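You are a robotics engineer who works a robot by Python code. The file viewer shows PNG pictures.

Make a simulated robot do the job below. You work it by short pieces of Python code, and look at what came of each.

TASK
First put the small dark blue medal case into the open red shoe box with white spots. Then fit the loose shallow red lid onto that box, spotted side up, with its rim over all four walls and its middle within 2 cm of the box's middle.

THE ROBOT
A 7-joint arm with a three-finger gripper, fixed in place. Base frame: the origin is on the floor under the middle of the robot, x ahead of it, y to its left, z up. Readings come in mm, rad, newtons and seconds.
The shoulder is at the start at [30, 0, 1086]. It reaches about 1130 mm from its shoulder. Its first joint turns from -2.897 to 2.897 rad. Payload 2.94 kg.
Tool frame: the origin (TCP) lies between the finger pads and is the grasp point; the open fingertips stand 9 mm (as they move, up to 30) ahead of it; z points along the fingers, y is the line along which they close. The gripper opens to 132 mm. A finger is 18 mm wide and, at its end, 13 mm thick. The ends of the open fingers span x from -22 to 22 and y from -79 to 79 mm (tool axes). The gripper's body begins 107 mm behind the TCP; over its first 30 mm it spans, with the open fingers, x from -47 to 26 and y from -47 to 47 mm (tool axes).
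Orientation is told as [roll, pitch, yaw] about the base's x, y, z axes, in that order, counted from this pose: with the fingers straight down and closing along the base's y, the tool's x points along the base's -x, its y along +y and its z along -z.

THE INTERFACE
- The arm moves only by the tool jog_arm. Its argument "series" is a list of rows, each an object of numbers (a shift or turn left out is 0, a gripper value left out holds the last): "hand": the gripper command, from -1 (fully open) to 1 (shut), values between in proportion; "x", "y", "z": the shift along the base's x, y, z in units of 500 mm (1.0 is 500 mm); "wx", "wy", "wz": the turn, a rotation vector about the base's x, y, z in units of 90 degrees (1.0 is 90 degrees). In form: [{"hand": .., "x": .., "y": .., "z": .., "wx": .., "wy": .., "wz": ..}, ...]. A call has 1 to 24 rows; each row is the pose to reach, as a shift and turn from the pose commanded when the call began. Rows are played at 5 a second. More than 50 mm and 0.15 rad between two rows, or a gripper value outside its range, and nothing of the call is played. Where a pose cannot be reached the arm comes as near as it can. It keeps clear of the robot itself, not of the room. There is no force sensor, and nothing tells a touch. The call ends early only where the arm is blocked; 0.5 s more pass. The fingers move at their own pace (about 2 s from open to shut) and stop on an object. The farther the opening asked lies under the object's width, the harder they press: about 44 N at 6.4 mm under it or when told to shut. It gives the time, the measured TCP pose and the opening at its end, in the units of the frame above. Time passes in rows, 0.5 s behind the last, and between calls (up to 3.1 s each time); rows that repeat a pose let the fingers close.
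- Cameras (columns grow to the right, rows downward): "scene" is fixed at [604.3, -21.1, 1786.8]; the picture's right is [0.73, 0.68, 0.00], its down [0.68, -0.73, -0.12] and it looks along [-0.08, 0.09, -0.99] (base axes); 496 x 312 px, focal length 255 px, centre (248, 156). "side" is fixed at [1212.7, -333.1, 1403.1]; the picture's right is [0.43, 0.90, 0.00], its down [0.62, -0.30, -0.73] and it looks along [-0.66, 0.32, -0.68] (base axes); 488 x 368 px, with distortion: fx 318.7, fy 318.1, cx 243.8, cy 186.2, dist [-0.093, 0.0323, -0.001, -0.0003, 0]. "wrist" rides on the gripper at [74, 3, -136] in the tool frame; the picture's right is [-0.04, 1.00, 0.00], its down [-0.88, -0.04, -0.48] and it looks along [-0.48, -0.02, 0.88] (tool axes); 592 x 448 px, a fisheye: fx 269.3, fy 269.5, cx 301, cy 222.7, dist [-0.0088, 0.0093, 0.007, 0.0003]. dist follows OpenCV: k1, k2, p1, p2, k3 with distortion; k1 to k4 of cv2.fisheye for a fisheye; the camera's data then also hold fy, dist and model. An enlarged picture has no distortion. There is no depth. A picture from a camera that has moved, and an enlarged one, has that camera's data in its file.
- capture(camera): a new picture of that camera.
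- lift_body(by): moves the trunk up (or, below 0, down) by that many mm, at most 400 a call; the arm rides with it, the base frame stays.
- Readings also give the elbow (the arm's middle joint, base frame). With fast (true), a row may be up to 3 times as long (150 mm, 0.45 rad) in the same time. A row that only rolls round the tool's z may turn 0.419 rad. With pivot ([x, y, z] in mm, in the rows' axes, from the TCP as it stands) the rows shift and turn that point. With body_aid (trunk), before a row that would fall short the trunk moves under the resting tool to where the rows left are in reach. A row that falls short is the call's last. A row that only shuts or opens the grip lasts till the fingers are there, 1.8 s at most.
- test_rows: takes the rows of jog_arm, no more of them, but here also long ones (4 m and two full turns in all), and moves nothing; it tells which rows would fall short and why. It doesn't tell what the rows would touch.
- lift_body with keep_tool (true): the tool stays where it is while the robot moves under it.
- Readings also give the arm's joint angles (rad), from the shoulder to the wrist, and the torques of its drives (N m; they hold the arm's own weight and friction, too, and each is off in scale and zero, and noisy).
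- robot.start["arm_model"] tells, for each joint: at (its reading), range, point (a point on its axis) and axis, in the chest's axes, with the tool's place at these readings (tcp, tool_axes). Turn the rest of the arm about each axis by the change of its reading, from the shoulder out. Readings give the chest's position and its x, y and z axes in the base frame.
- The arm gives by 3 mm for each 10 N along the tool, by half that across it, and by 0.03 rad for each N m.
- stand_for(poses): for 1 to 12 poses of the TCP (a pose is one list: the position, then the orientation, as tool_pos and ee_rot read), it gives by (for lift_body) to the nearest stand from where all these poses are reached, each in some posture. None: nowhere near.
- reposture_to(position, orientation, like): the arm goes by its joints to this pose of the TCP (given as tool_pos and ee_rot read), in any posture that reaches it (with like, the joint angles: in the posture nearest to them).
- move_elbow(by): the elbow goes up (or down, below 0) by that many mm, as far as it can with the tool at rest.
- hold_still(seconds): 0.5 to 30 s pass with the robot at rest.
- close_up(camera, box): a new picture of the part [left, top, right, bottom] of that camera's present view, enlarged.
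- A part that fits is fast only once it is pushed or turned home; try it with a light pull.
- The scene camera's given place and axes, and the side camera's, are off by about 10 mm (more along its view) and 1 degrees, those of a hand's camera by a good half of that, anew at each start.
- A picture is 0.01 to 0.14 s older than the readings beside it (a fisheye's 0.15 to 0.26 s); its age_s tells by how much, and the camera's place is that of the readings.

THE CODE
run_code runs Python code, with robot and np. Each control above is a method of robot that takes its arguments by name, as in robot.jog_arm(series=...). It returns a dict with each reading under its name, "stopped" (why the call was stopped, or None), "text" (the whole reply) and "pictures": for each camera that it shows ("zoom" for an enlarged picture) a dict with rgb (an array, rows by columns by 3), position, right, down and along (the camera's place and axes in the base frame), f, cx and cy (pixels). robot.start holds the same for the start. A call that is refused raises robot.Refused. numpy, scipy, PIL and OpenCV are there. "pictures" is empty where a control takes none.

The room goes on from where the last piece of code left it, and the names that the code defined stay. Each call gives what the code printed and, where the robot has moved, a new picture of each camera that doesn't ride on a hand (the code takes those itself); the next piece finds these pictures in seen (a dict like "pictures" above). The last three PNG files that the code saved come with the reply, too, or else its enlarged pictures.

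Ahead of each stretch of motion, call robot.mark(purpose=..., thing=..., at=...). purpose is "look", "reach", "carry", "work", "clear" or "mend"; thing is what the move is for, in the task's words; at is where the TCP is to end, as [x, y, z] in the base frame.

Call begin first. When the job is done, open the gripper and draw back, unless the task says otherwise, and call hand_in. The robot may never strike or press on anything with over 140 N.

Request:
begin()

```text
The code runs in /workdir/runs/start0.
time: 0.0
tool_pos: [602.8, -166.9, 982.1]
ee_rot: [0.001, 0.002, 0.0]
finger_gap: 132.0
joint angles: [0.284, 0.276, 0.368, 1.531, 0.002, 0.962, -0.284]
joint torques: [0.49, -27.18, -23.84, -12.98, -0.1, 0.13, 0.12]
elbow: [248.9, -64.6, 1455.5]
trunk travel left (down, up): [-150.0, 390.0]
chest position: [5.3, -1.2, 1085.9]
chest axes: [[1.0, 0.0, -0.0047], [0.0, 1.0, 0.0003], [0.0047, -0.0003, 1.0]]
at 0 s; pictures: scene, side
```

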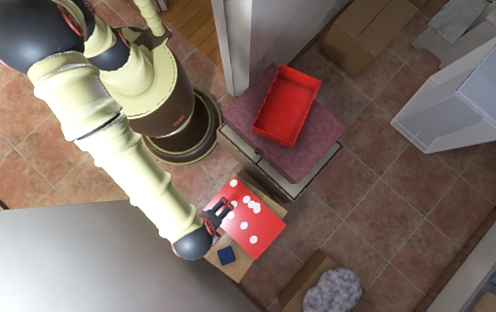

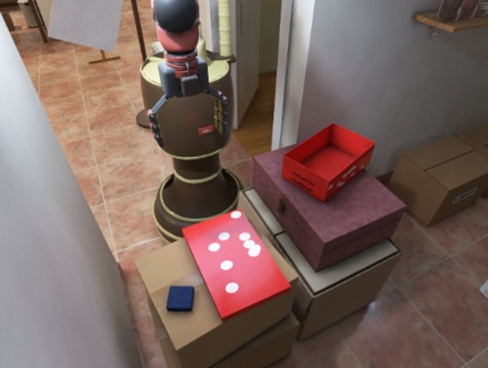

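```python
import json
print({k:(v if k not in('pictures','text') else None) for k,v in robot.start.items()})
for k,p in robot.start['pictures'].items():
    print(k,{a:b for a,b in p.items() if a!='rgb'})
from PIL import Image
z={}
z['side_lid']=robot.close_up(camera='side',box=[130,190,330,340])['pictures']['zoom']
z['side_box']=robot.close_up(camera='side',box=[265,110,395,210])['pictures']['zoom']
z['sc_lid']=robot.close_up(camera='scene',box=[190,165,310,290])['pictures']['zoom']
for k,p in z.items():
    print(k,p['rgb'].shape,{a:b for a,b in p.items() if a!='rgb'})
    Image.fromarray(p['rgb']).save(k+'.png')
```

```text
{'stopped': None, 'text': None, 'time': 0.0, 'tool_pos': [602.8, -166.9, 982.1], 'ee_rot': [0.001, 0.002, 0.0], 'finger_gap': 132.0, 'joint angles': [0.284, 0.276, 0.368, 1.531, 0.002, 0.962, -0.284], 'joint torques': [0.49, -27.18, -23.84, -12.98, -0.1, 0.13, 0.12], 'elbow': [248.9, -64.6, 1455.5], 'trunk travel left (down, up)': [-150.0, 390.0], 'chest position': [5.3, -1.2, 1085.9], 'chest axes': [[1.0, 0.0, -0.0047], [0.0, 1.0, 0.0003], [0.0047, -0.0003, 1.0]], 'pictures': None, 'arm_model': {'at': [0.28414, 0.27594, 0.36861, 1.53153, 0.00122, 0.9622, -0.28484], 'range': [[-2.86234, 2.86234], [-1.46608, 2.05949], [-0.45379, 1.65806], [0.03491, 2.56563], [-2.86234, 2.86234], [-2.00713, 2.00713], [-3.00197, 3.00197]], 'point': [[25.8, 0.2, -176.8], [24.9, 0.3, 1.2], [82.4, -16.7, 216.6], [242.5, -63.7, 371.1], [369.7, -100.8, 330.8], [592.0, -165.5, 172.1], [592.6, -165.5, 102.1]], 'axis': [[0.0047, -0.0003, -1.0], [0.2803, 0.9599, 0.0011], [0.2803, 0.9599, 0.0011], [0.2803, 0.9599, 0.0011], [0.792, -0.2307, -0.5652], [0.281, 0.9597, 0.002], [0.0082, -0.0003, -1.0]], 'slides': [False, False, False, False, False, False, False], 'tcp': [594.2, -165.6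, -95.9], 'tool_axes': [[-1.0, 0.0, -0.0082], [0.0, 1.0, -0.0003], [0.0082, -0.0003, -1.0]]}}
scene {'position': array([ 604.3,  -21.1, 1786.8]), 'right': array([0.7308, 0.6826, 0.    ]), 'down': array([ 0.6779, -0.7258, -0.1165]), 'along': array([-0.0795,  0.0851, -0.9932]), 'f': 255.0, 'cx': 248.0, 'cy': 156.0, 'age_s': 0.13}
wrist {'position': array([ 528. , -163.1, 1117.6]), 'right': array([0.0416, 0.9992, 0.0012]), 'down': array([ 0.8796, -0.0372,  0.4742]), 'along': array([ 0.4739, -0.0187, -0.8803]), 'f': 269.3, 'cx': 301.0, 'cy': 222.7, 'fy': 269.5, 'dist': array([-0.0088,  0.0093,  0.007 ,  0.0003]), 'model': 'fisheye', 'age_s': 0.25}
side {'position': array([1212.7, -333.1, 1403.1]), 'right': array([0.4325, 0.9016, 0.    ]), 'down': array([ 0.6169, -0.296 , -0.7292]), 'along': array([-0.6575,  0.3154, -0.6843]), 'f': 318.7, 'cx': 243.8, 'cy': 186.2, 'fy': 318.1, 'dist': array([-0.093 ,  0.0323, -0.001 , -0.0003,  0.    ]), 'model': 'radial', 'age_s': 0.114}
side_lid (372, 488, 3) {'position': array([1212.7, -333.1, 1403.1]), 'right': array([0.4325, 0.9016, 0.    ]), 'down': array([ 0.6169, -0.296 , -0.7292]), 'along': array([-0.6575,  0.3154, -0.6843]), 'f': 754.4, 'cx': 277.9, 'cy': -6.9, 'age_s': 0.114}
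side_box (372, 488, 3) {'position': array([1212.7, -333.1, 1403.1]), 'right': array([0.4325, 0.9016, 0.    ]), 'down': array([ 0.6169, -0.296 , -0.7292]), 'along': array([-0.6575,  0.3154, -0.6843]), 'f': 1156.4, 'cx': -75.9, 'cy': 283.6, 'age_s': 0.114}
sc_lid (312, 496, 3) {'position': array([ 604.3,  -21.1, 1786.8]), 'right': array([0.7308, 0.6826, 0.    ]), 'down': array([ 0.6779, -0.7258, -0.1165]), 'along': array([-0.0795,  0.0851, -0.9932]), 'f': 636.5, 'cx': 243.0, 'cy': -22.5, 'age_s': 0.13}
at 0 s; pictures: side_lid.png, side_box.png, sc_lid.png
```

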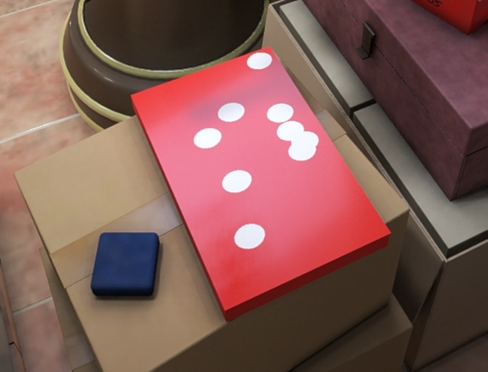

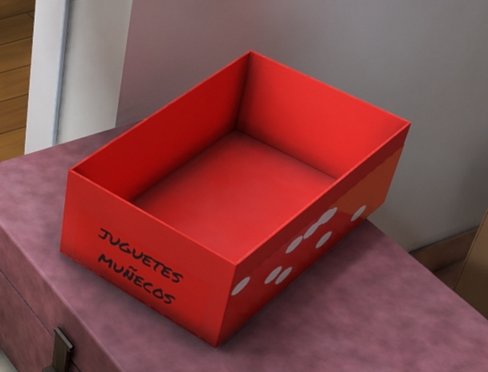

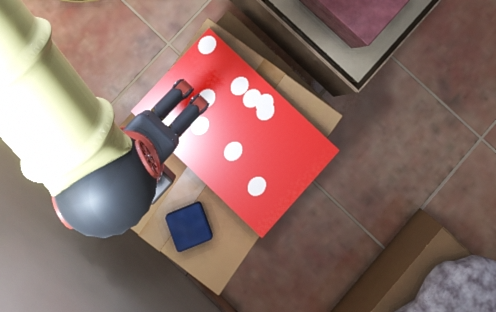

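```python
z['sc_box']=robot.close_up(camera='scene',box=[225,55,345,160])['pictures']['zoom']
w0=robot.capture(camera='wrist')['pictures']['wrist']
print({a:b for a,b in w0.items() if a!='rgb'})
def save(p,name,s=2):
    im=Image.fromarray(p['rgb']); im=im.resize((im.width*s,im.height*s),Image.LANCZOS); im.save(name+'.png')
save(z['sc_box'],'sc_box'); save(w0,'w0'); save(z['side_lid'],'side_lid')
print({a:b for a,b in z['sc_box'].items() if a!='rgb'})
```

```text
{'position': array([ 528. , -163.1, 1117.6]), 'right': array([0.0416, 0.9992, 0.0012]), 'down': array([ 0.8796, -0.0372,  0.4742]), 'along': array([ 0.4739, -0.0187, -0.8803]), 'f': 269.3, 'cx': 301.0, 'cy': 222.7, 'fy': 269.5, 'dist': array([-0.0088,  0.0093,  0.007 ,  0.0003]), 'model': 'fisheye', 'age_s': 0.25}
{'position': array([ 604.3,  -21.1, 1786.8]), 'right': array([0.7308, 0.6826, 0.    ]), 'down': array([ 0.6779, -0.7258, -0.1165]), 'along': array([-0.0795,  0.0851, -0.9932]), 'f': 757.8, 'cx': 138.1, 'cy': 300.1, 'age_s': 0.13}
at 0 s; pictures: sc_box.png, w0.png, side_lid.png
```

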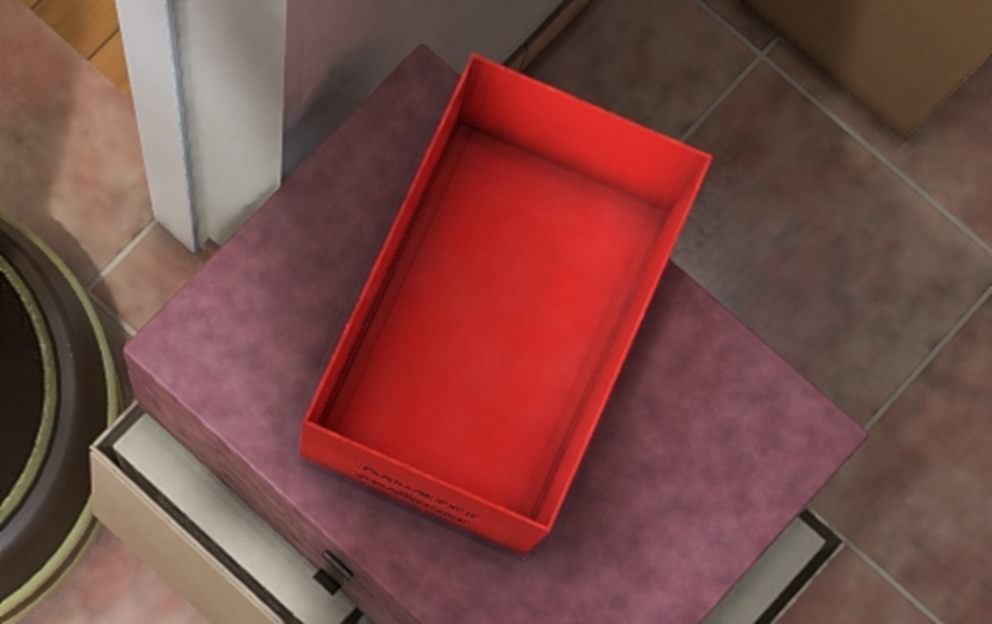

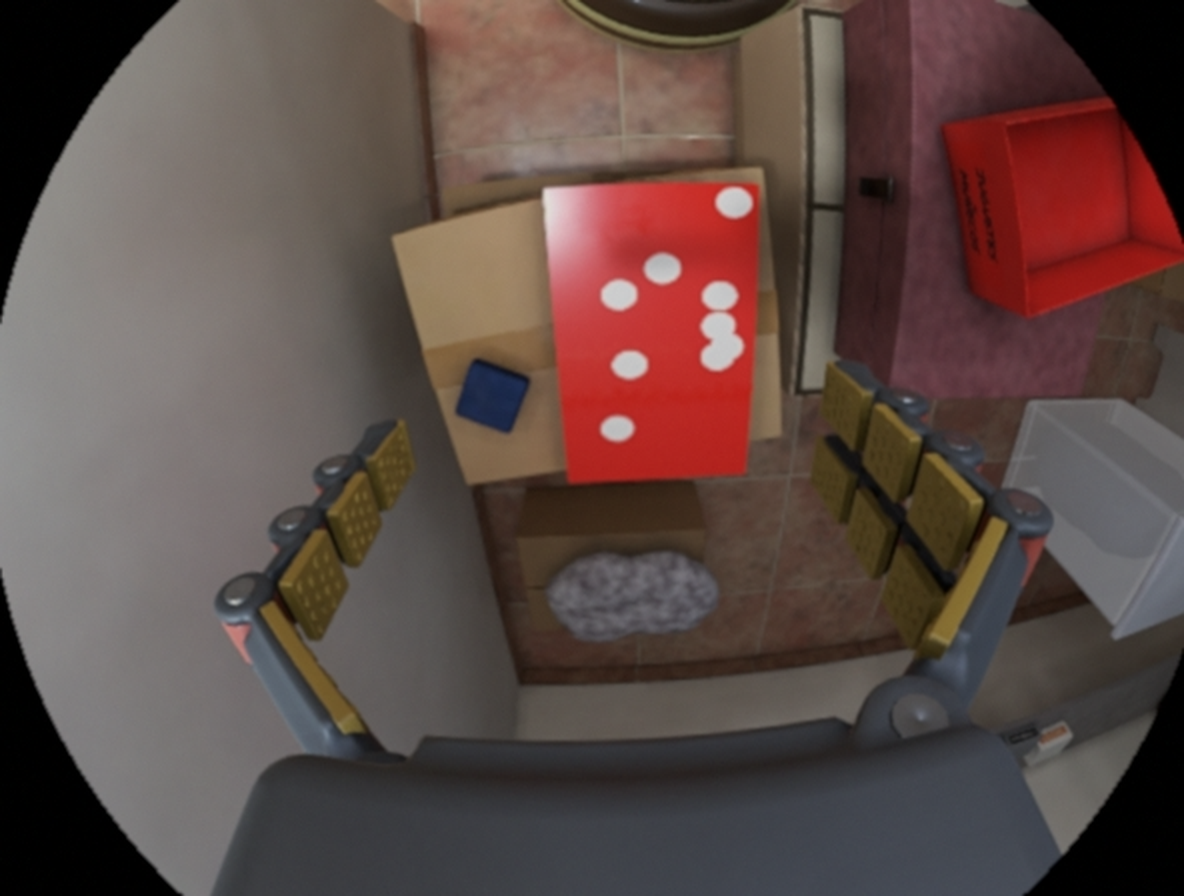

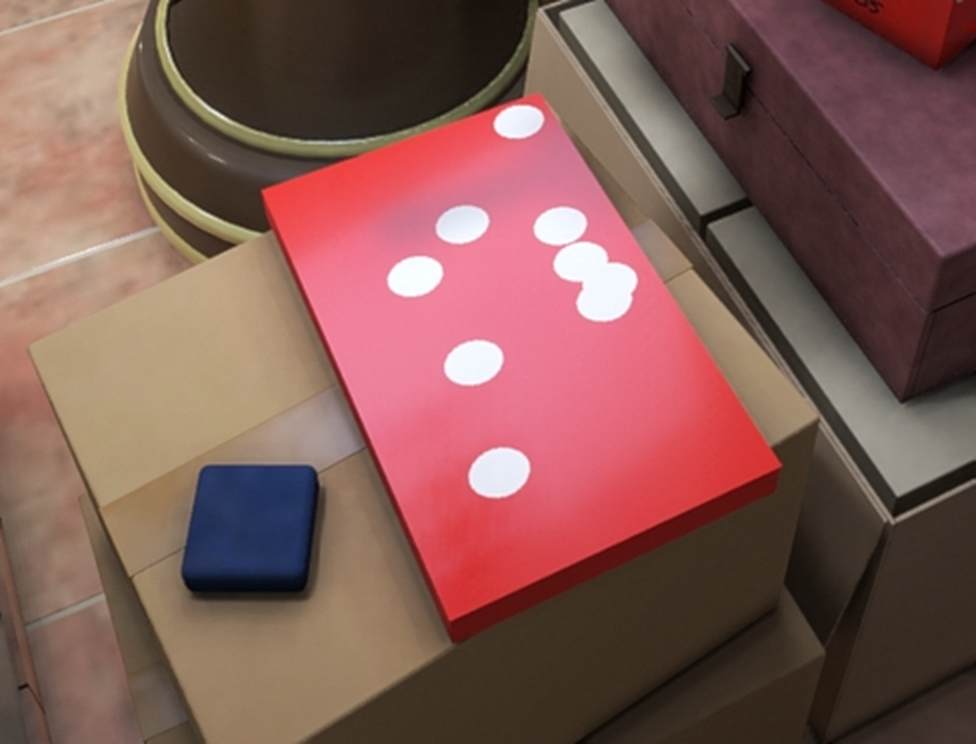

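```python
import cv2
from scipy.spatial.transform import Rotation as Rot
from scipy.optimize import least_squares
def camR(p): return np.array([p['right'],p['down'],p['along']],float)
def ray(p,u,v):
    K=np.array([[p['f'],0,p['cx']],[0,p.get('fy',p['f']),p['cy']],[0,0,1.]])
    pt=np.array([[[u,v]]],float)
    m=p.get('model')
    if m=='fisheye': n=cv2.fisheye.undistortPoints(pt,K,np.array(p['dist'],float))[0,0]
    elif m: n=cv2.undistortPoints(pt,K,np.array(p['dist'],float))[0,0]
    else: n=np.array([(u-p['cx'])/p['f'],(v-p['cy'])/p['f']])
    d=camR(p).T@np.array([n[0],n[1],1]); return np.array(p['position'],float),d/np.linalg.norm(d)
def proj(p,X):
    X=np.atleast_2d(np.array(X,float)); c=(X-p['position'])@camR(p).T
    K=np.array([[p['f'],0,p['cx']],[0,p.get('fy',p['f']),p['cy']],[0,0,1.]])
    m=p.get('model')
    if m=='fisheye':
        r=np.hypot(c[:,0],c[:,1]); th=np.arctan2(r,c[:,2]); k=p['dist']
        td=th*(1+k[0]*th**2+k[1]*th**4+k[2]*th**6+k[3]*th**8)
        n=c[:,:2]*(td/np.maximum(r,1e-9))[:,None]
        return n*[K[0,0],K[1,1]]+K[:2,2]
    if m: return cv2.projectPoints(c,np.zeros(3),np.zeros(3),K,np.array(p['dist'],float))[0][:,0]
    return c[:,:2]/c[:,2:]*p['f']+K[:2,2]
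def tri(rays):
    A=np.zeros((3,3));b=np.zeros(3)
    for o,d in rays:
        M=np.eye(3)-np.outer(d,d);A+=M;b+=M@o
    X=np.linalg.solve(A,b)
    return X,[round(float(np.linalg.norm(np.cross(X-o,d))),1) for o,d in rays]
def onz(r,zz):
    o,d=r; return o+d*(zz-o[2])/d[2]
h=lambda a,s=2:((a[0]+.5)/s-.5,(a[1]+.5)/s-.5)
obs={
'LA':[('side_lid',h((263,190))),('sc_lid',(131,113)),('w0',h((544,187)))],
'LB':[('side_lid',h((541,93))),('sc_lid',(213,25)),('w0',h((758,183)))],
'LC':[('side_lid',h((781,465))),('sc_lid',(339,150)),('w0',h((746,473)))],
'LD':[('side_lid',h((450,624))),('sc_lid',(262,237)),('w0',h((568,482)))],
'B1':[('side_box',(70,169)),('sc_box',h((304,421))),('w0',h((1005,122)))],
'B2':[('side_box',(251,51)),('sc_box',h((473,55)))],
'B3':[('side_box',(411,123)),('sc_box',h((711,157)))],
'B4':[('side_box',(236,265)),('sc_box',h((549,528))),('w0',h((1028,316)))],
'b1':[('side_box',(60,252)),('sc_box',h((300,455))),('w0',h((943,126)))],
'b4':[('side_box',(217,346)),('sc_box',h((527,553))),('w0',h((968,290)))],
'M':[('side_lid',h((251,523))),('sc_lid',(189,227)),('w0',h((492,396)))],
'K1':[('side_lid',h((29,347))),('w0',h((393,237)))],
'K3':[('side_lid',h((818,418))),('sc_lid',(342,117)),('w0',h((780,437)))],
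's1':[('side_lid',h((519,121))),('sc_lid',(207,44)),('w0',h((734,202)))],
's2':[('side_lid',h((499,472))),('sc_lid',(257,186)),('w0',h((617,428)))],
's3':[('side_lid',h((473,362))),('sc_lid',(233.5,151)),('w0',h((629,365)))],
's4':[('side_lid',h((560,226))),('sc_lid',(239.5,86)),('w0',h((720,295)))],
}
z['w0']=w0
P={}
for k,o in obs.items():
    X,e=tri([ray(z[c],*uv) for c,uv in o]);P[k]=X;print(k,X.round(1),e)
for a,b in [('LA','LB'),('LB','LC'),('LC','LD'),('LD','LA'),('B1','B2'),('B2','B3'),('B3','B4'),('B4','B1')]:
    d=P[b]-P[a];print(a,b,np.linalg.norm(d).round(1),np.degrees(np.arctan2(d[1],d[0])).round(1))
```

```text
LA [ 531.4 -229.8  596.2] [1.8, 12.8, 12.3]
LB [530.3 -18.4 594.4] [2.1, 4.4, 4.8]
LC [855.8 -19.  592.1] [4.7, 12.3, 11.0]
LD [ 858.9 -228.5  587.3] [2.2, 12.2, 12.0]
B1 [445.9 189.  701.9] [6.3, 8.0, 3.2]
B2 [346.7 483.4 698.9] [8.1, 8.1]
B3 [531.7 546.7 698.2] [9.0, 9.0]
B4 [628.1 254.7 695.4] [7.0, 8.0, 3.9]
b1 [447.1 187.8 595.9] [6.6, 9.5, 6.6]
b4 [629.6 254.1 588.6] [7.7, 7.9, 3.8]
M [ 751.1 -307.9  576. ] [1.0, 12.9, 13.6]
K1 [ 564.6 -396.   556.4] [7.2, 7.2]
K3 [825.5  29.2 563.2] [5.3, 11.8, 10.0]
s1 [549.2 -46.9 599. ] [4.2, 9.7, 8.2]
s2 [ 789.9 -168.9  591.9] [2.6, 11.8, 11.3]
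s3 [ 716.3 -153.5  594.4] [2.8, 10.8, 10.4]
s4 [644.3 -60.4 596.4] [4.3, 10.7, 9.7]
LA LB 211.4 90.3
LB LC 325.6 -0.1
LC LD 209.6 -89.1
LD LA 327.6 -179.8
B1 B2 310.7 108.6
B2 B3 195.6 18.9
B3 B4 307.4 -71.7
B4 B1 193.8 -160.2
at 0 s; pictures: none, as the robot has not moved
```

```python
def cu(cam,box,name=None,s=2):
    p=robot.close_up(camera=cam,box=box)['pictures']['zoom']
    if name: z[name]=p; save(p,name,s)
    return p
cu('side',[120,40,250,160],'side_grip')
cu('wrist',[180,60,410,260],'w_lid')
cu('side',[120,200,320,368],'side_carton')
for k in ['side_grip','w_lid','side_carton']: print(k,z[k]['rgb'].shape,{a:b for a,b in z[k].items() if a!='rgb'})
```

```text
side_grip (372, 488, 3) {'position': array([1212.7, -333.1, 1403.1]), 'right': array([0.4325, 0.9016, 0.    ]), 'down': array([ 0.6169, -0.296 , -0.7292]), 'along': array([-0.6575,  0.3154, -0.6843]), 'f': 953.0, 'cx': 425.1, 'cy': 450.9, 'age_s': 0.114}
w_lid (592, 592, 3) {'position': array([ 528. , -163.1, 1117.6]), 'right': array([0.0416, 0.9992, 0.0012]), 'down': array([ 0.8796, -0.0372,  0.4742]), 'along': array([ 0.4739, -0.0187, -0.8803]), 'f': 560.8, 'cx': 313.8, 'cy': 464.7, 'age_s': 0.25}
side_carton (372, 488, 3) {'position': array([1212.7, -333.1, 1403.1]), 'right': array([0.4325, 0.9016, 0.    ]), 'down': array([ 0.6169, -0.296 , -0.7292]), 'along': array([-0.6575,  0.3154, -0.6843]), 'f': 673.8, 'cx': 296.8, 'cy': -29.4, 'age_s': 0.114}
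at 0 s; pictures: side_grip.png, w_lid.png, side_carton.png
```

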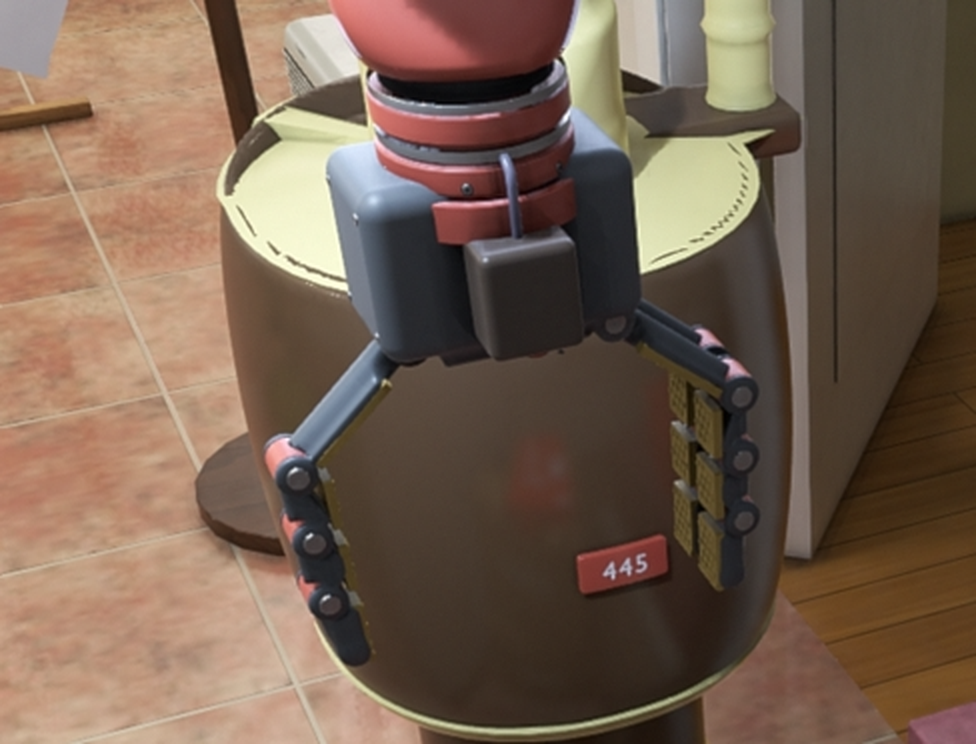

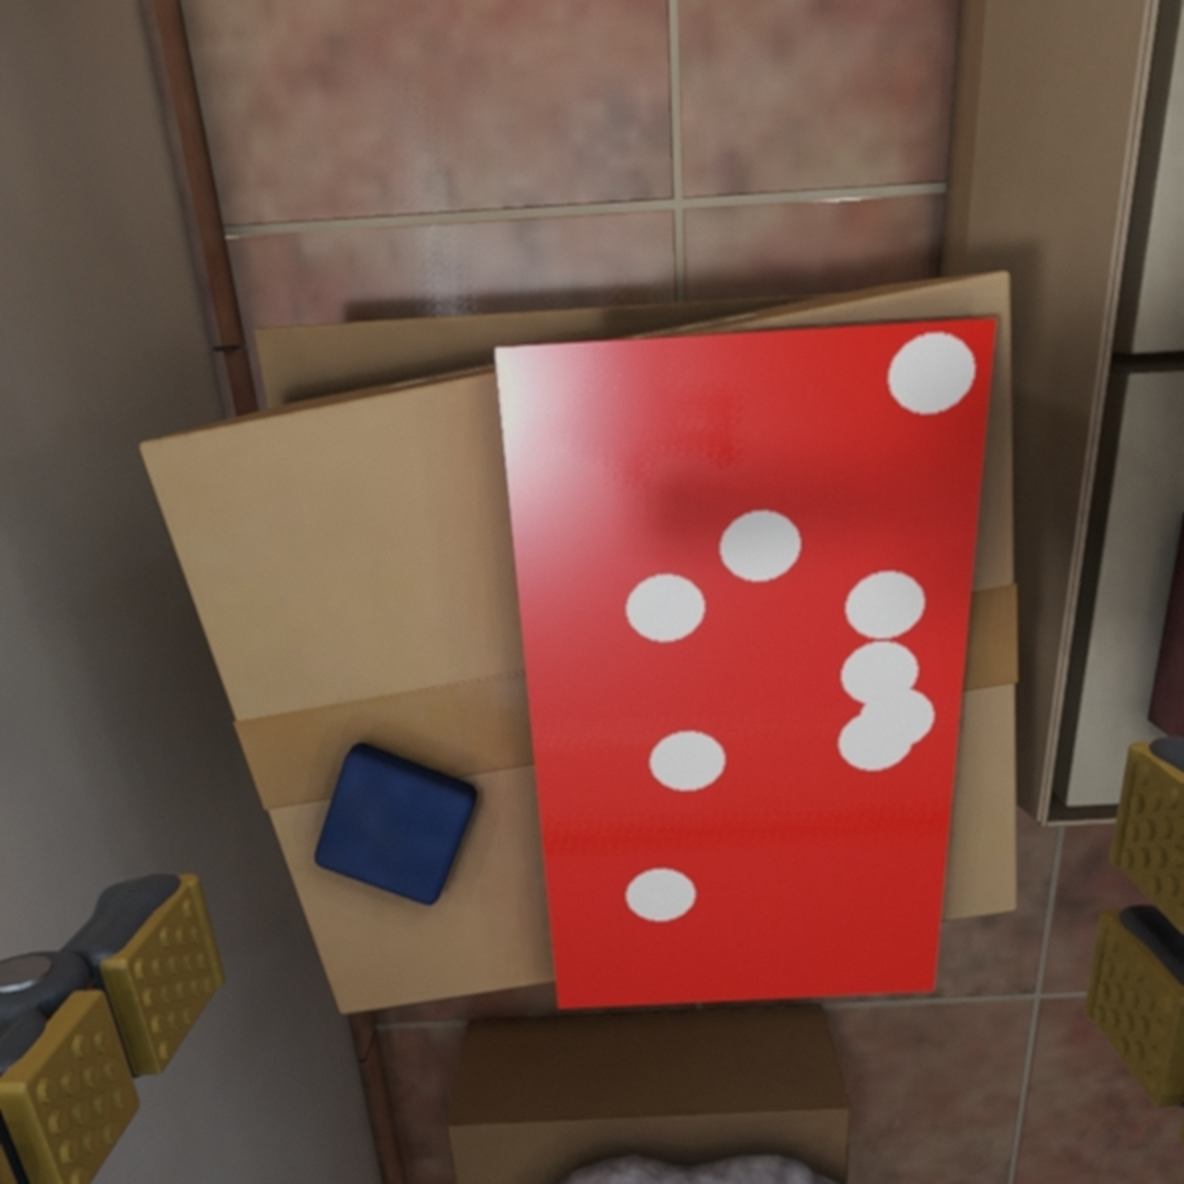

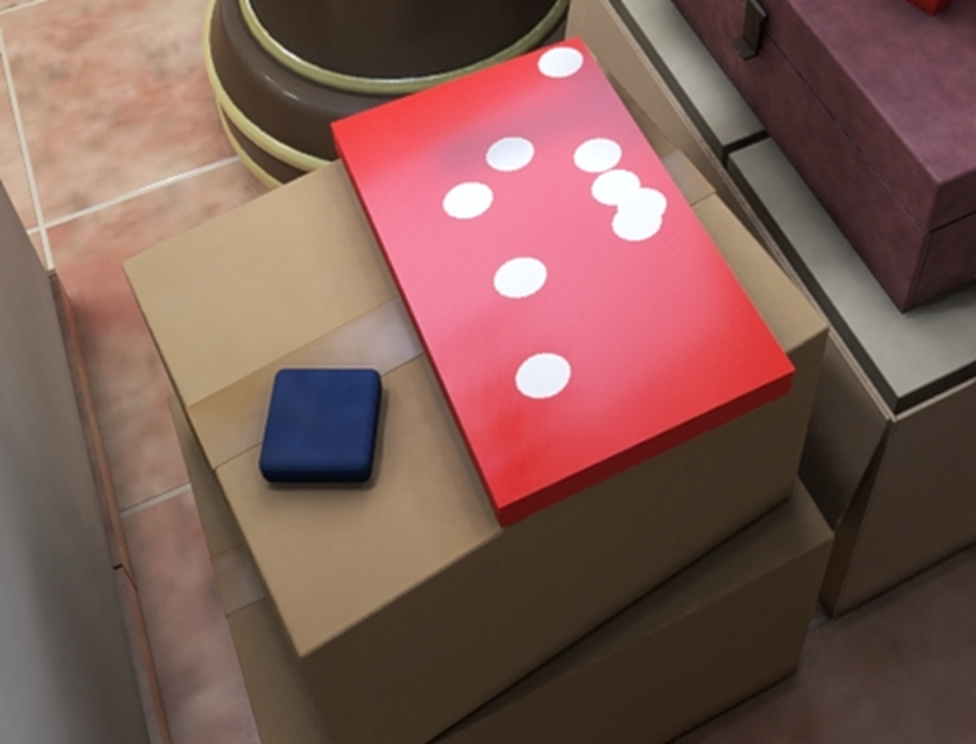

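```python
from scipy.ndimage import map_coordinates, gaussian_filter
from PIL import ImageDraw
def edge_pts(p,a,b,hw=4,n=40,t0=.08,t1=.92,sig=.7,sign=None):
    im=gaussian_filter(p['rgb'].astype(float),(sig,sig,0))
    a=np.array(a,float);b=np.array(b,float);d=(b-a)/np.linalg.norm(b-a);nn=np.array([-d[1],d[0]])
    s=np.arange(-hw,hw+.01,.25);out=[]
    for t in np.linspace(t0,t1,n):
        c=a+(b-a)*t
        if not(hw<c[0]<im.shape[1]-hw and hw<c[1]<im.shape[0]-hw): continue
        pr=0
        for o in(-1,0,1):
            q=c+o*d+s[:,None]*nn
            pr=pr+np.stack([map_coordinates(im[...,k],[q[:,1],q[:,0]],order=3,prefilter=False) for k in range(3)],1)
        G=np.gradient(pr,axis=0)
        g=np.linalg.norm(G,axis=1) if sign is None else G@np.array(sign,float)
        i=np.argmax(g)
        if 0<i<len(s)-1:
            den=g[i-1]-2*g[i]+g[i+1]; off=.5*(g[i-1]-g[i+1])/den if den else 0
            out.append(c+(s[i]+off*.25)*nn)
    return np.array(out)
def fit_line(pts):
    keep=np.ones(len(pts),bool)
    for it in range(6):
        c=pts[keep].mean(0);_,_,V=np.linalg.svd(pts[keep]-c);r=(pts-c)@V[1]
        keep=np.abs(r)<max(2.2*np.median(np.abs(r[keep]))*1.48,.15)
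    return c,V[0],float(r[keep].std()),int(keep.sum())
def isect(l1,l2):
    t=np.linalg.solve(np.array([l1[1],-l2[1]]).T,l2[0]-l1[0]);return l1[0]+t[0]*l1[1]
def quad(p,c,hw=3,rng=None,verbose=True):
    L=[]
    for i in range(4):
        t=(rng or {}).get(i,(.08,.92))
        L.append(fit_line(edge_pts(p,c[i],c[(i+1)%4],hw,t0=t[0],t1=t[1])))
    if verbose: print([(round(l[2],2),l[3]) for l in L])
    return [isect(L[i-1],L[i]) for i in range(4)]
q={}
q['side_lid']=quad(z['side_lid'],[h(a) for a in[(263,190),(541,93),(781,465),(450,624)]],hw=2)
q['w_lid']=quad(z['w_lid'],[h(a) for a in[(495,347),(996,318),(935,990),(558,1008)]])
q['sc_lid']=quad(z['sc_lid'],[(131,113),(213,25),(339,150),(262,237)],rng={3:(.05,.55)})
for k in q: print(k,np.round(q[k],1).tolist())
cu('scene',[245,60,328,150],'sc_box2')
cu('wrist',[450,30,592,170],'w_box')
cu('side',[275,118,385,205],'side_box2')
```

```text
[(0.07, 33), (0.07, 39), (0.02, 40), (0.03, 40)]
[(0.11, 39), (0.03, 40), (0.04, 40), (0.04, 40)]
[(0.08, 31), (0.04, 25), (0.02, 40), (0.06, 40)]
side_lid [[129.9, 94.5], [269.4, 45.5], [390.5, 232.7], [224.3, 310.4]]
w_lid [[246.7, 173.3], [497.8, 158.6], [466.5, 495.3], [278.7, 504.1]]
sc_lid [[130.2, 110.8], [208.4, 27.2], [339.3, 150.0], [261.5, 237.8]]
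at 0 s; pictures: sc_box2.png, w_box.png, side_box2.png
```

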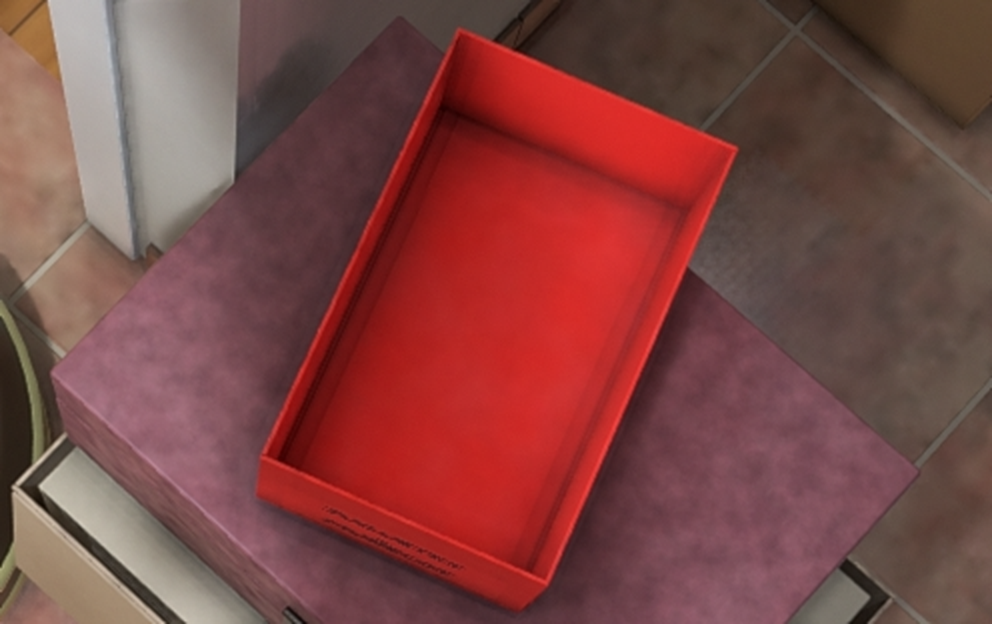

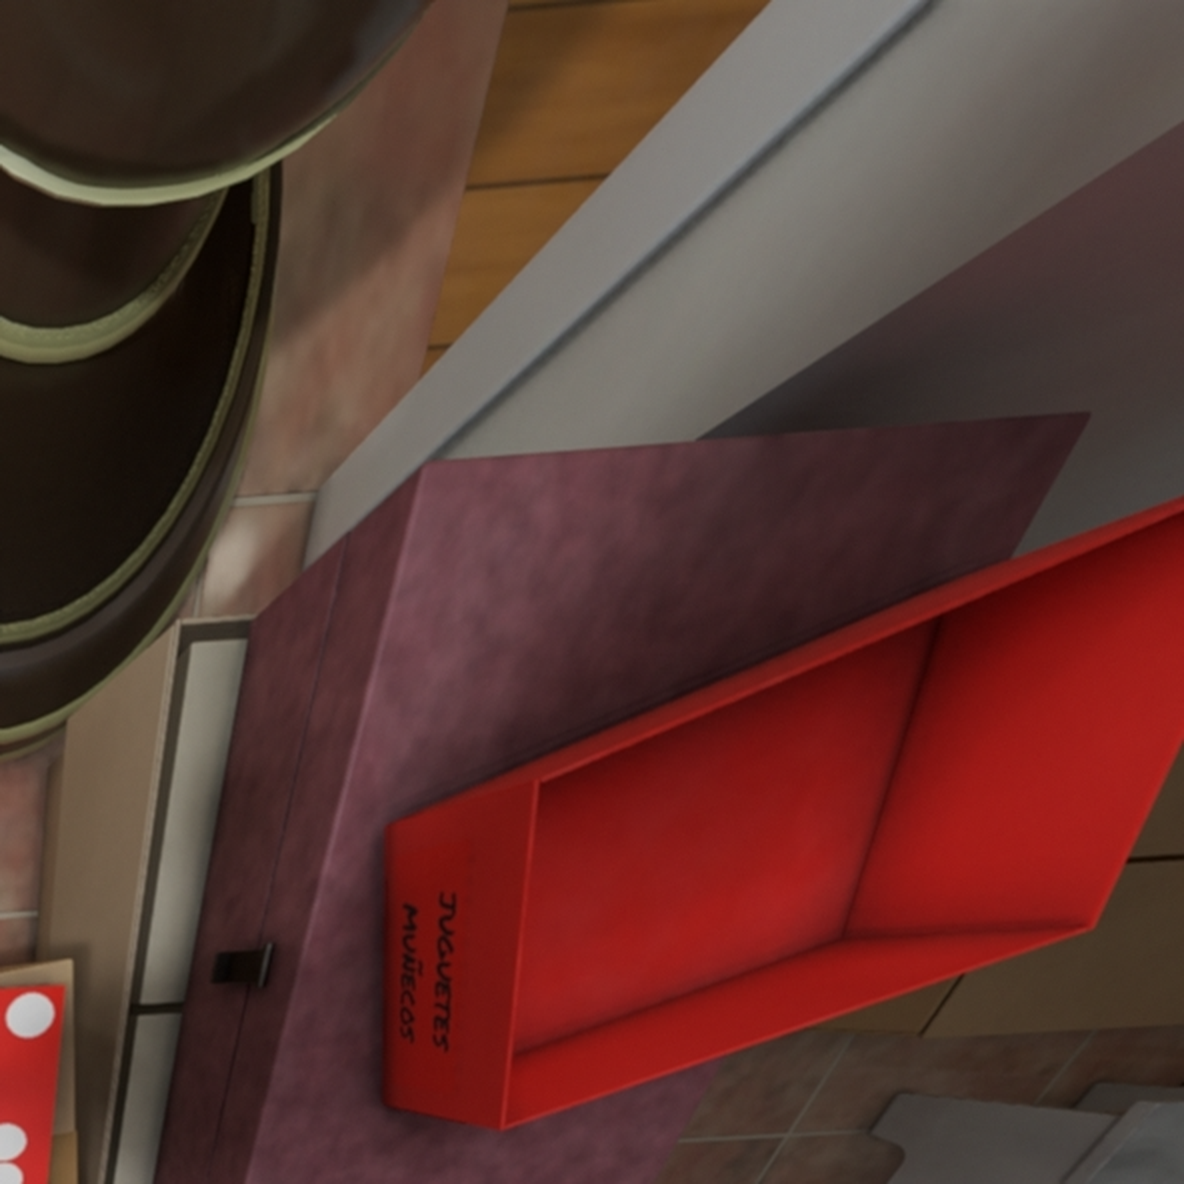

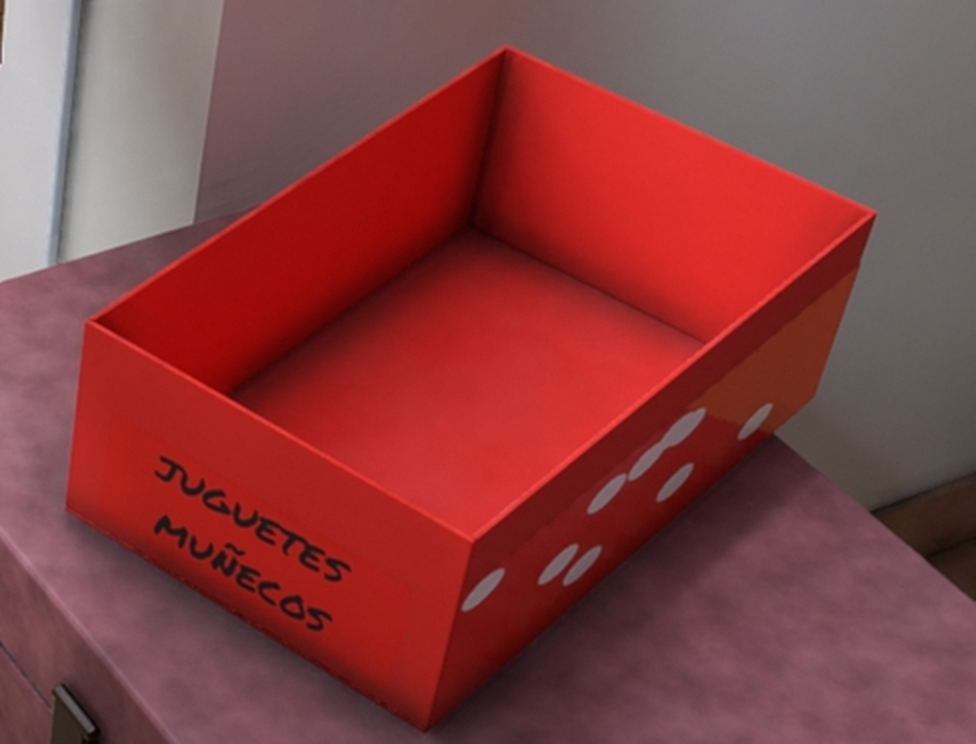

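```python
def toolR(rpy):
    return Rot.from_euler('xyz',rpy).as_matrix()@np.diag([-1,1,-1.])
st=robot.start
TP={}  # picture name -> (tool pos, tool R)
for k in['w0','w_lid','w_box']: TP[k]=(np.array(st['tool_pos']),toolR(st['ee_rot']))
def kind(n): return 'wrist' if n[0]=='w' else ('side' if n.startswith('side') else 'scene')
def corr(p,d):
    # d: rotvec(deg) and shift (mm) in camera axes
    R=camR(p); R2=Rot.from_rotvec(np.radians(d[:3])).as_matrix().T@R
    o=dict(p);o['position']=np.array(p['position'],float)+R.T@d[3:6];o['right'],o['down'],o['along']=R2;return o
def rect(cx,cy,yaw,L,W,zz):
    u=np.array([np.cos(np.radians(yaw)),np.sin(np.radians(yaw)),0]);v=np.array([-u[1],u[0],0]);c=np.array([cx,cy,zz])
    return [c-u*L/2-v*W/2,c-u*L/2+v*W/2,c+u*L/2+v*W/2,c+u*L/2-v*W/2]
OB=[]
def add(pic,name,uv,s=.5): OB.append((pic,name,np.array(uv,float),s))
for k in q:
    for n,uv in zip(['LA','LB','LC','LD'],q[k]):
        add(k,n,uv,.3 if not(k=='sc_lid' and n=='LA') else 1.5)
OB=[o for o in OB if not(o[0]=='side_lid' and o[1] in('LA','LD'))]
add('side_lid','LA',h((263,190)),.6);add('side_lid','LD',h((450,624)),.6)
add('side_lid','lD',h((455,643)),.7);add('side_lid','lC',h((775,490)),.7)
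for n,a in zip(['B1','B2','B3','B4','b1','b4'],[(261,456),(458,28),(738,147),(548,582),(256,496),(523,612)]): add('sc_box2',n,h(a),.6)
for n,a in zip(['B1','B2','B3','B4','b1','b4','b3'],[(86,321),(506,45),(877,214),(473,542),(66,510),(427,733),(813,402)]): add('side_box2',n,h(a),.6)
for n,a in zip(['B1','B3','B4','b1','b4'],[(536,780),(1094,929),(503,1130),(386,826),(386,1104)]): add('w_box',n,h(a),.8)
for n,a in zip(['K1','K2','K3','K4'],[(139,443),(1008,270),(1016,908),(342,1013)]): add('w_lid',n,h(a),.8)
for n,a in zip(['K1','K3','K4'],[(122,264),(828,327),(301,658)]): add('side_carton',n,h(a),.8)
add('sc_lid','K3',(342,117),1);add('sc_lid','K4',(219,295),1)
add('w_box','LB',h((64,985)),.7)
add('w_box','C1',h((424,462)),1);add('sc_box2','C1',h((52,372)),1)
add('w_box','C2',h((1091,411)),1);add('sc_box2','C2',h((402,15)),1)
add('sc_box2','C3',h((920,470)),1)
names=['Lx','Ly','Lyaw','LL','LW','Kz','Lh','Bx','By','Byaw','BL','BW','Cz','Bh','Kx','Ky','Kyaw','KL','KW','C1x','C1y','C2x','C2y','C3x','C3y']
x0=dict(zip(names,[694,-124,0,326,210,563,28,488,368,108.5,309,194,592,107,700,-180,9,310,430,300,130,290,480,750,480]))
def model(m):
    D={}
    D.update(zip(['LA','LB','LC','LD'],rect(m['Lx'],m['Ly'],m['Lyaw'],m['LL'],m['LW'],m['Kz']+m['Lh'])))
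    D.update(zip(['lA','lB','lC','lD'],rect(m['Lx'],m['Ly'],m['Lyaw'],m['LL'],m['LW'],m['Kz'])))
    D.update(zip(['B4','B1','B2','B3'],rect(m['Bx'],m['By'],m['Byaw'],m['BL'],m['BW'],m['Cz']+m['Bh'])))
    D.update(zip(['b4','b1','b2','b3'],rect(m['Bx'],m['By'],m['Byaw'],m['BL'],m['BW'],m['Cz'])))
    D.update(zip(['K1','K2','K3','K4'],rect(m['Kx'],m['Ky'],m['Kyaw'],m['KL'],m['KW'],m['Kz'])))
    for c in['C1','C2','C3']: D[c]=np.array([m[c+'x'],m[c+'y'],m['Cz']])
    for k in m:
        if k.startswith('F_') and k.endswith('x'): D[k[:-1]]=np.array([m[k],m[k[:-1]+'y'],m.get(k[:-1]+'z',0)])
    if 'extra_model' in globals(): extra_model(m,D)
    return D
PRI={'scene':[.6,.6,.6,6,6,12],'side':[.6,.6,.6,6,6,12],'wrist':[.4,.4,.4,3.5,3.5,6]}
GRP={}  # wrist picture -> pose group
def solve(verbose=True):
    global M,CC,PG
    ks=list(x0); groups=sorted({GRP.get(o[0],'g0') for o in OB if kind(o[0])=='wrist'})
    def un(x):
        m=dict(zip(ks,x));c={k:x[len(ks)+6*i:len(ks)+6*i+6] for i,k in enumerate(PRI)}
        g={k:x[len(ks)+18+6*i:len(ks)+24+6*i] for i,k in enumerate(groups)}
        return m,c,g
    def f(x,det=False):
        m,c,g=un(x);D=model(m);r=[];cams={}
        for pic,n,uv,s in OB:
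            if pic not in cams: cams[pic]=corr(z[pic],c[kind(pic)]+(g[GRP.get(pic,'g0')] if kind(pic)=='wrist' else 0))
            r.append((proj(cams[pic],D[n])[0]-uv)/s)
        if det: return r
        return np.concatenate(r+[c[k]/PRI[k] for k in PRI]+[g[k]/[.1,.1,.1,.5,.5,.5] for k in groups])
    s=least_squares(f,np.r_[[x0[k] for k in ks],np.zeros(18+6*len(groups))],loss='soft_l1',f_scale=2,x_scale='jac')
    M,CC,PG=un(s.x);sd=np.sqrt(np.diag(np.linalg.pinv(s.jac.T@s.jac)))
    if verbose:
        print('cost',s.cost,len(s.fun));print({k:(round(float(M[k]),1),round(float(sd[i]),1)) for i,k in enumerate(ks)})
        print({k:v.round(2).tolist() for k,v in CC.items()}); print({k:v.round(2).tolist() for k,v in PG.items()})
        for o,r in zip(OB,f(s.x,True)):
            if np.abs(r).max()>2: print('  ',o[0],o[1],(r*o[3]).round(1))
    x0.update(M)
def C(n): return corr(z[n],CC[kind(n)]+(PG.get(GRP.get(n,'g0'),0) if kind(n)=='wrist' else 0))
solve()
D=model(M)
for k in D: print(k,D[k].round(1))
```

```text
cost 31.91233510244509 118
{'Lx': (693.9, 3.8), 'Ly': (-116.3, 3.5), 'Lyaw': (0.2, 0.3), 'LL': (329.8, 3.8), 'LW': (209.9, 2.5), 'Kz': (557.5, 8.3), 'Lh': (31.8, 1.1), 'Bx': (484.6, 4.8), 'By': (385.2, 7.3), 'Byaw': (108.8, 0.3), 'BL': (317.1, 3.8), 'BW': (199.3, 2.4), 'Cz': (580.5, 8.1), 'Bh': (109.2, 1.4), 'Kx': (693.8, 3.8), 'Ky': (-176.6, 3.6), 'Kyaw': (7.3, 0.3), 'KL': (317.8, 3.8), 'KW': (397.1, 4.7), 'C1x': (275.7, 5.9), 'C1y': (167.4, 5.6), 'C2x': (274.8, 6.7), 'C2y': (532.0, 9.3), 'C3x': (767.5, 5.7), 'C3y': (534.2, 9.1)}
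{'scene': [0.79, 0.31, -0.21, 8.77, 4.16, -1.03], 'side': [0.01, -0.02, -0.04, 6.13, -0.14, 10.6], 'wrist': [-0.13, -0.15, 0.32, -2.97, -2.29, -6.12]}
{'g0': [-0.01, -0.01, 0.02, -0.06, -0.04, -0.04]}
   side_lid LD [-0.1 -1.6]
   side_lid lD [-1.3  1.6]
   side_lid lC [0.5 1.5]
   sc_box2 b4 [-1.8 -0.4]
LA [ 529.4 -221.9  589.4]
LB [528.5 -12.  589.4]
LC [858.3 -10.7 589.4]
LD [ 859.2 -220.6  589.4]
lA [ 529.4 -221.9  557.5]
lB [528.5 -12.  557.5]
lC [858.3 -10.7 557.5]
lD [ 859.2 -220.6  557.5]
B4 [630.1 267.3 689.7]
B1 [441.5 203.  689.7]
B2 [339.2 503.2 689.7]
B3 [527.8 567.5 689.7]
b4 [630.1 267.3 580.5]
b1 [441.5 203.  580.5]
b2 [339.2 503.2 580.5]
b3 [527.8 567.5 580.5]
K1 [ 561.4 -393.8  557.5]
K2 [5.110e+02 2.000e-01 5.575e+02]
K3 [826.2  40.5 557.5]
K4 [ 876.6 -353.4  557.5]
C1 [275.7 167.4 580.5]
C2 [274.8 532.  580.5]
C3 [767.5 534.2 580.5]
at 0 s; pictures: none, as the robot has not moved
```

```python
cu('side',[150,272,215,322],'side_case')
cu('wrist',[210,162,285,236],'w_case'); TP['w_case']=TP['w0']
cu('scene',[195,232,262,278],'sc_case')
for k in ['side_case','w_case','sc_case']: print(k,z[k]['f'])
```

```text
side_case 2246.6
w_case 1980.6
sc_case 1729.8
at 0 s; pictures: side_case.png, w_case.png, sc_case.png
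```

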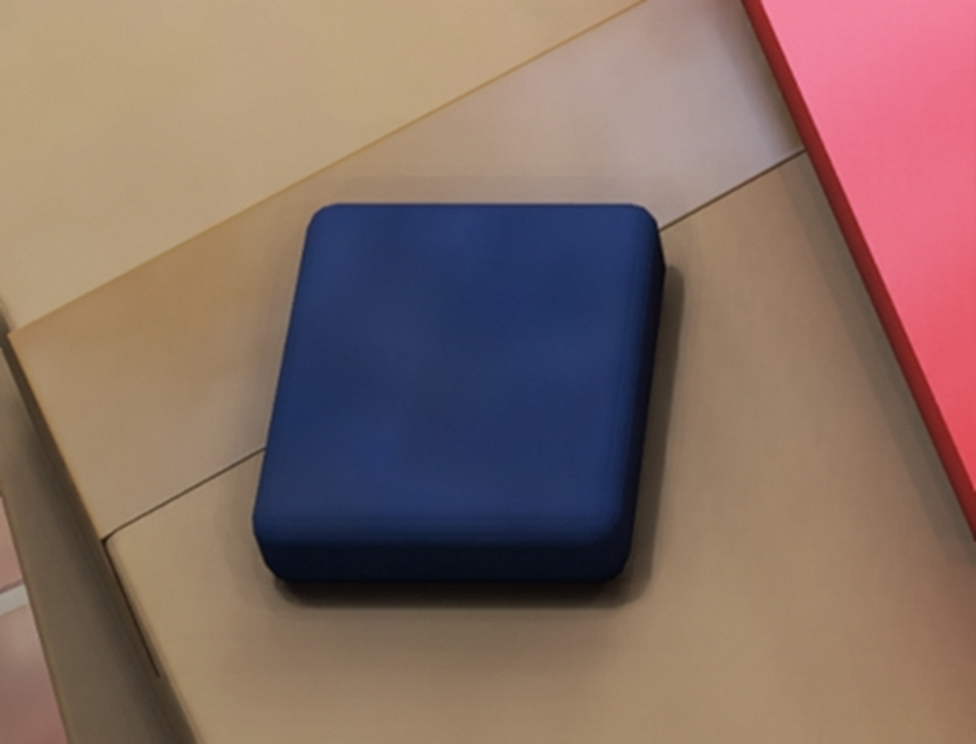

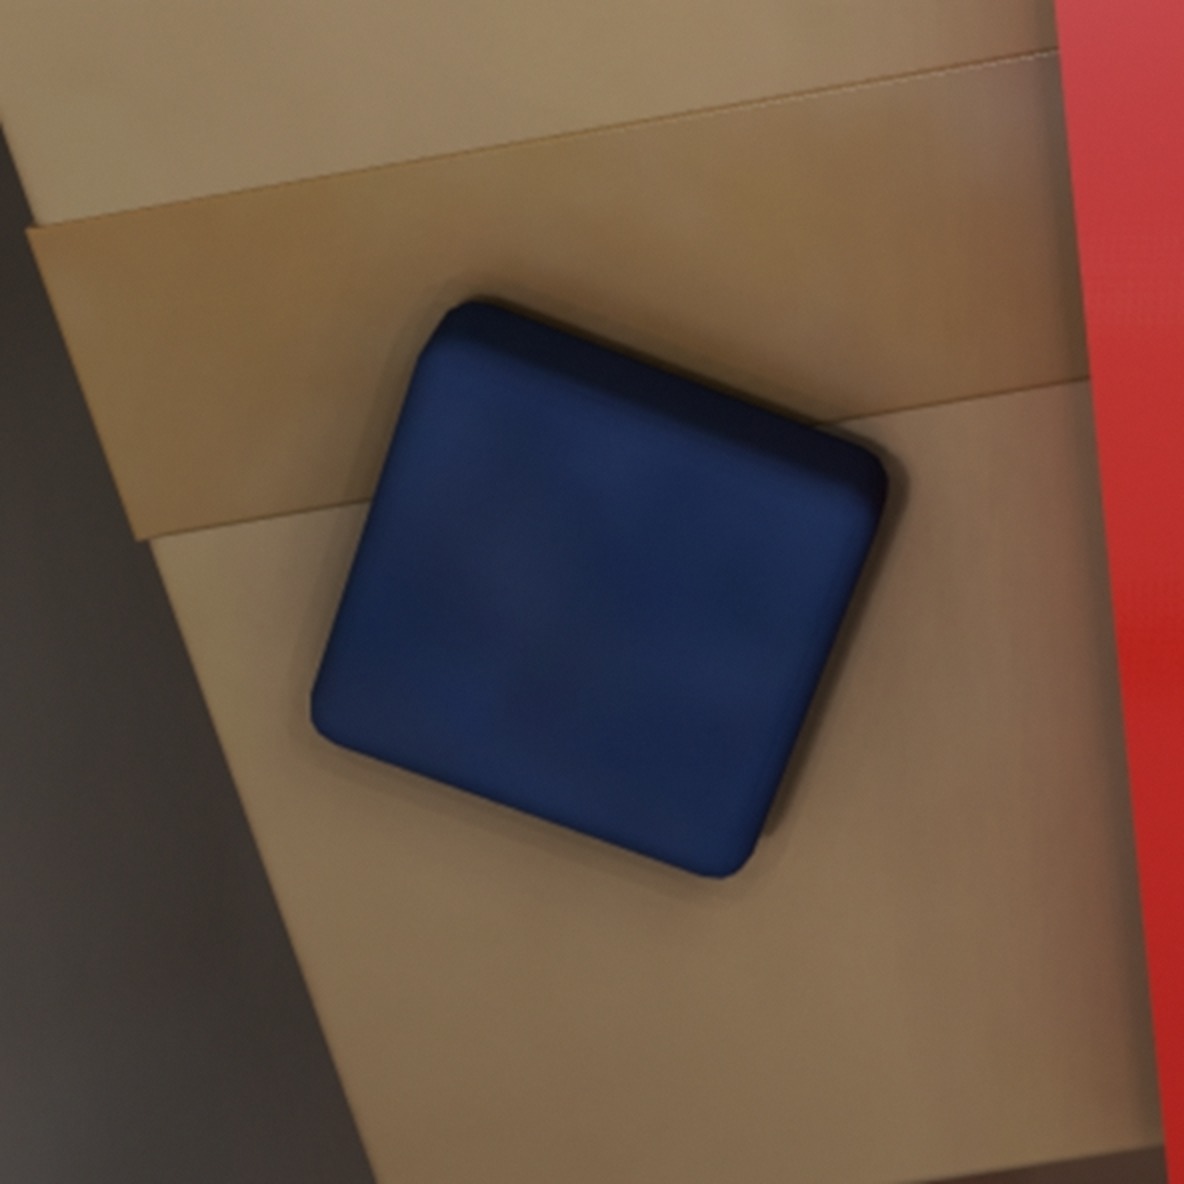

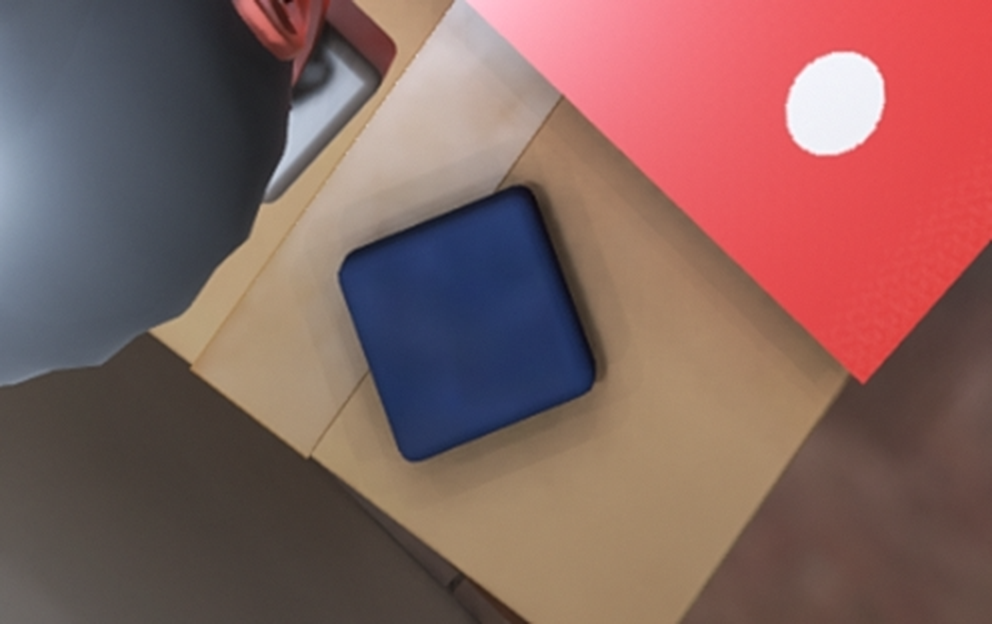

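```python
def blue_hull(p):
    im=gaussian_filter(p['rgb'].astype(float),(.7,.7,0))
    m=((im[...,2]-im[...,0])>0)&(im[...,0]<75)&(im[...,1]<95)&((im[...,2]-im[...,0])>-2)
    m=cv2.morphologyEx(m.astype(np.uint8),cv2.MORPH_OPEN,np.ones((7,7)))
    n,lab,stt,cen=cv2.connectedComponentsWithStats(m)
    sc=[((im[...,2]-im[...,0])[lab==i]>25).sum() for i in range(1,n)]
    ys,xs=np.nonzero(lab==1+int(np.argmax(sc)));return cv2.convexHull(np.c_[xs,ys].astype(np.float32))[:,0]
ang=np.radians(np.arange(0,360,5));DIRS=np.c_[np.cos(ang),np.sin(ang)]
def case_sup(p,x,zb):
    cx,cy,yaw,L,W,H,r=x
    pts=np.array(rect(cx,cy,yaw,L-2*r,W-2*r,zb+r)+rect(cx,cy,yaw,L-2*r,W-2*r,zb+H-r))
    uv=proj(p,pts);dep=(pts-p['position'])@p['along']
    return (uv@DIRS.T+(r*p['f']/dep)[:,None]).max(0)
def fit_case(pics,x0c):
    S={k:(blue_hull(z[k])@DIRS.T).max(0)+.5 for k in pics}
    s=least_squares(lambda x:np.concatenate([case_sup(C(k),x,M['Kz'])-S[k] for k in pics]),x0c,loss='soft_l1')
    print(s.x.round(1),np.std(s.fun));return s.x
xc=fit_case(['side_case','w_case','sc_case'],[752,-300,-25,70,70,20,4])
def pose_of(R): return Rot.from_matrix(R@np.diag([-1,1,-1.])).as_euler('xyz')
def Rh(yaw,pitch=0,up=1):
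    # tool pointing along yaw, pitched down by pitch; tool y up (up=1) or down
    a,b=np.radians(yaw),np.radians(pitch)
    zz=np.array([np.cos(a)*np.cos(b),np.sin(a)*np.cos(b),-np.sin(b)]);yy=up*np.array([np.cos(a)*np.sin(b),np.sin(a)*np.sin(b),np.cos(b)])
    return np.c_[np.cross(yy,zz),yy,zz]
def tell(r): print({k:v for k,v in r.items() if k not in('pictures','text')})
for yaw in(0,7,20):
  for up in (1,-1):
    try:
        r=robot.stand_for(poses=[[470,-120,572]+list(pose_of(Rh(yaw,0,up))),[440,-120,572]+list(pose_of(Rh(yaw,0,up))),[545,208,680]+list(pose_of(Rh(108.8,0,up)))]);print(yaw,up,r['text'])
    except Exception as e: print(yaw,up,e)
```

```text
[ 752.  -300.2  -25.6   69.6   69.6   27.2    6.6] 0.7509991106510726
0 1 by: 0.0
0 -1 by: 0.0
7 1 by: -100.0
7 -1 by: -100.0
20 1 by: -100.0
20 -1 by: -100.0
at 0 s; pictures: scene, side
```

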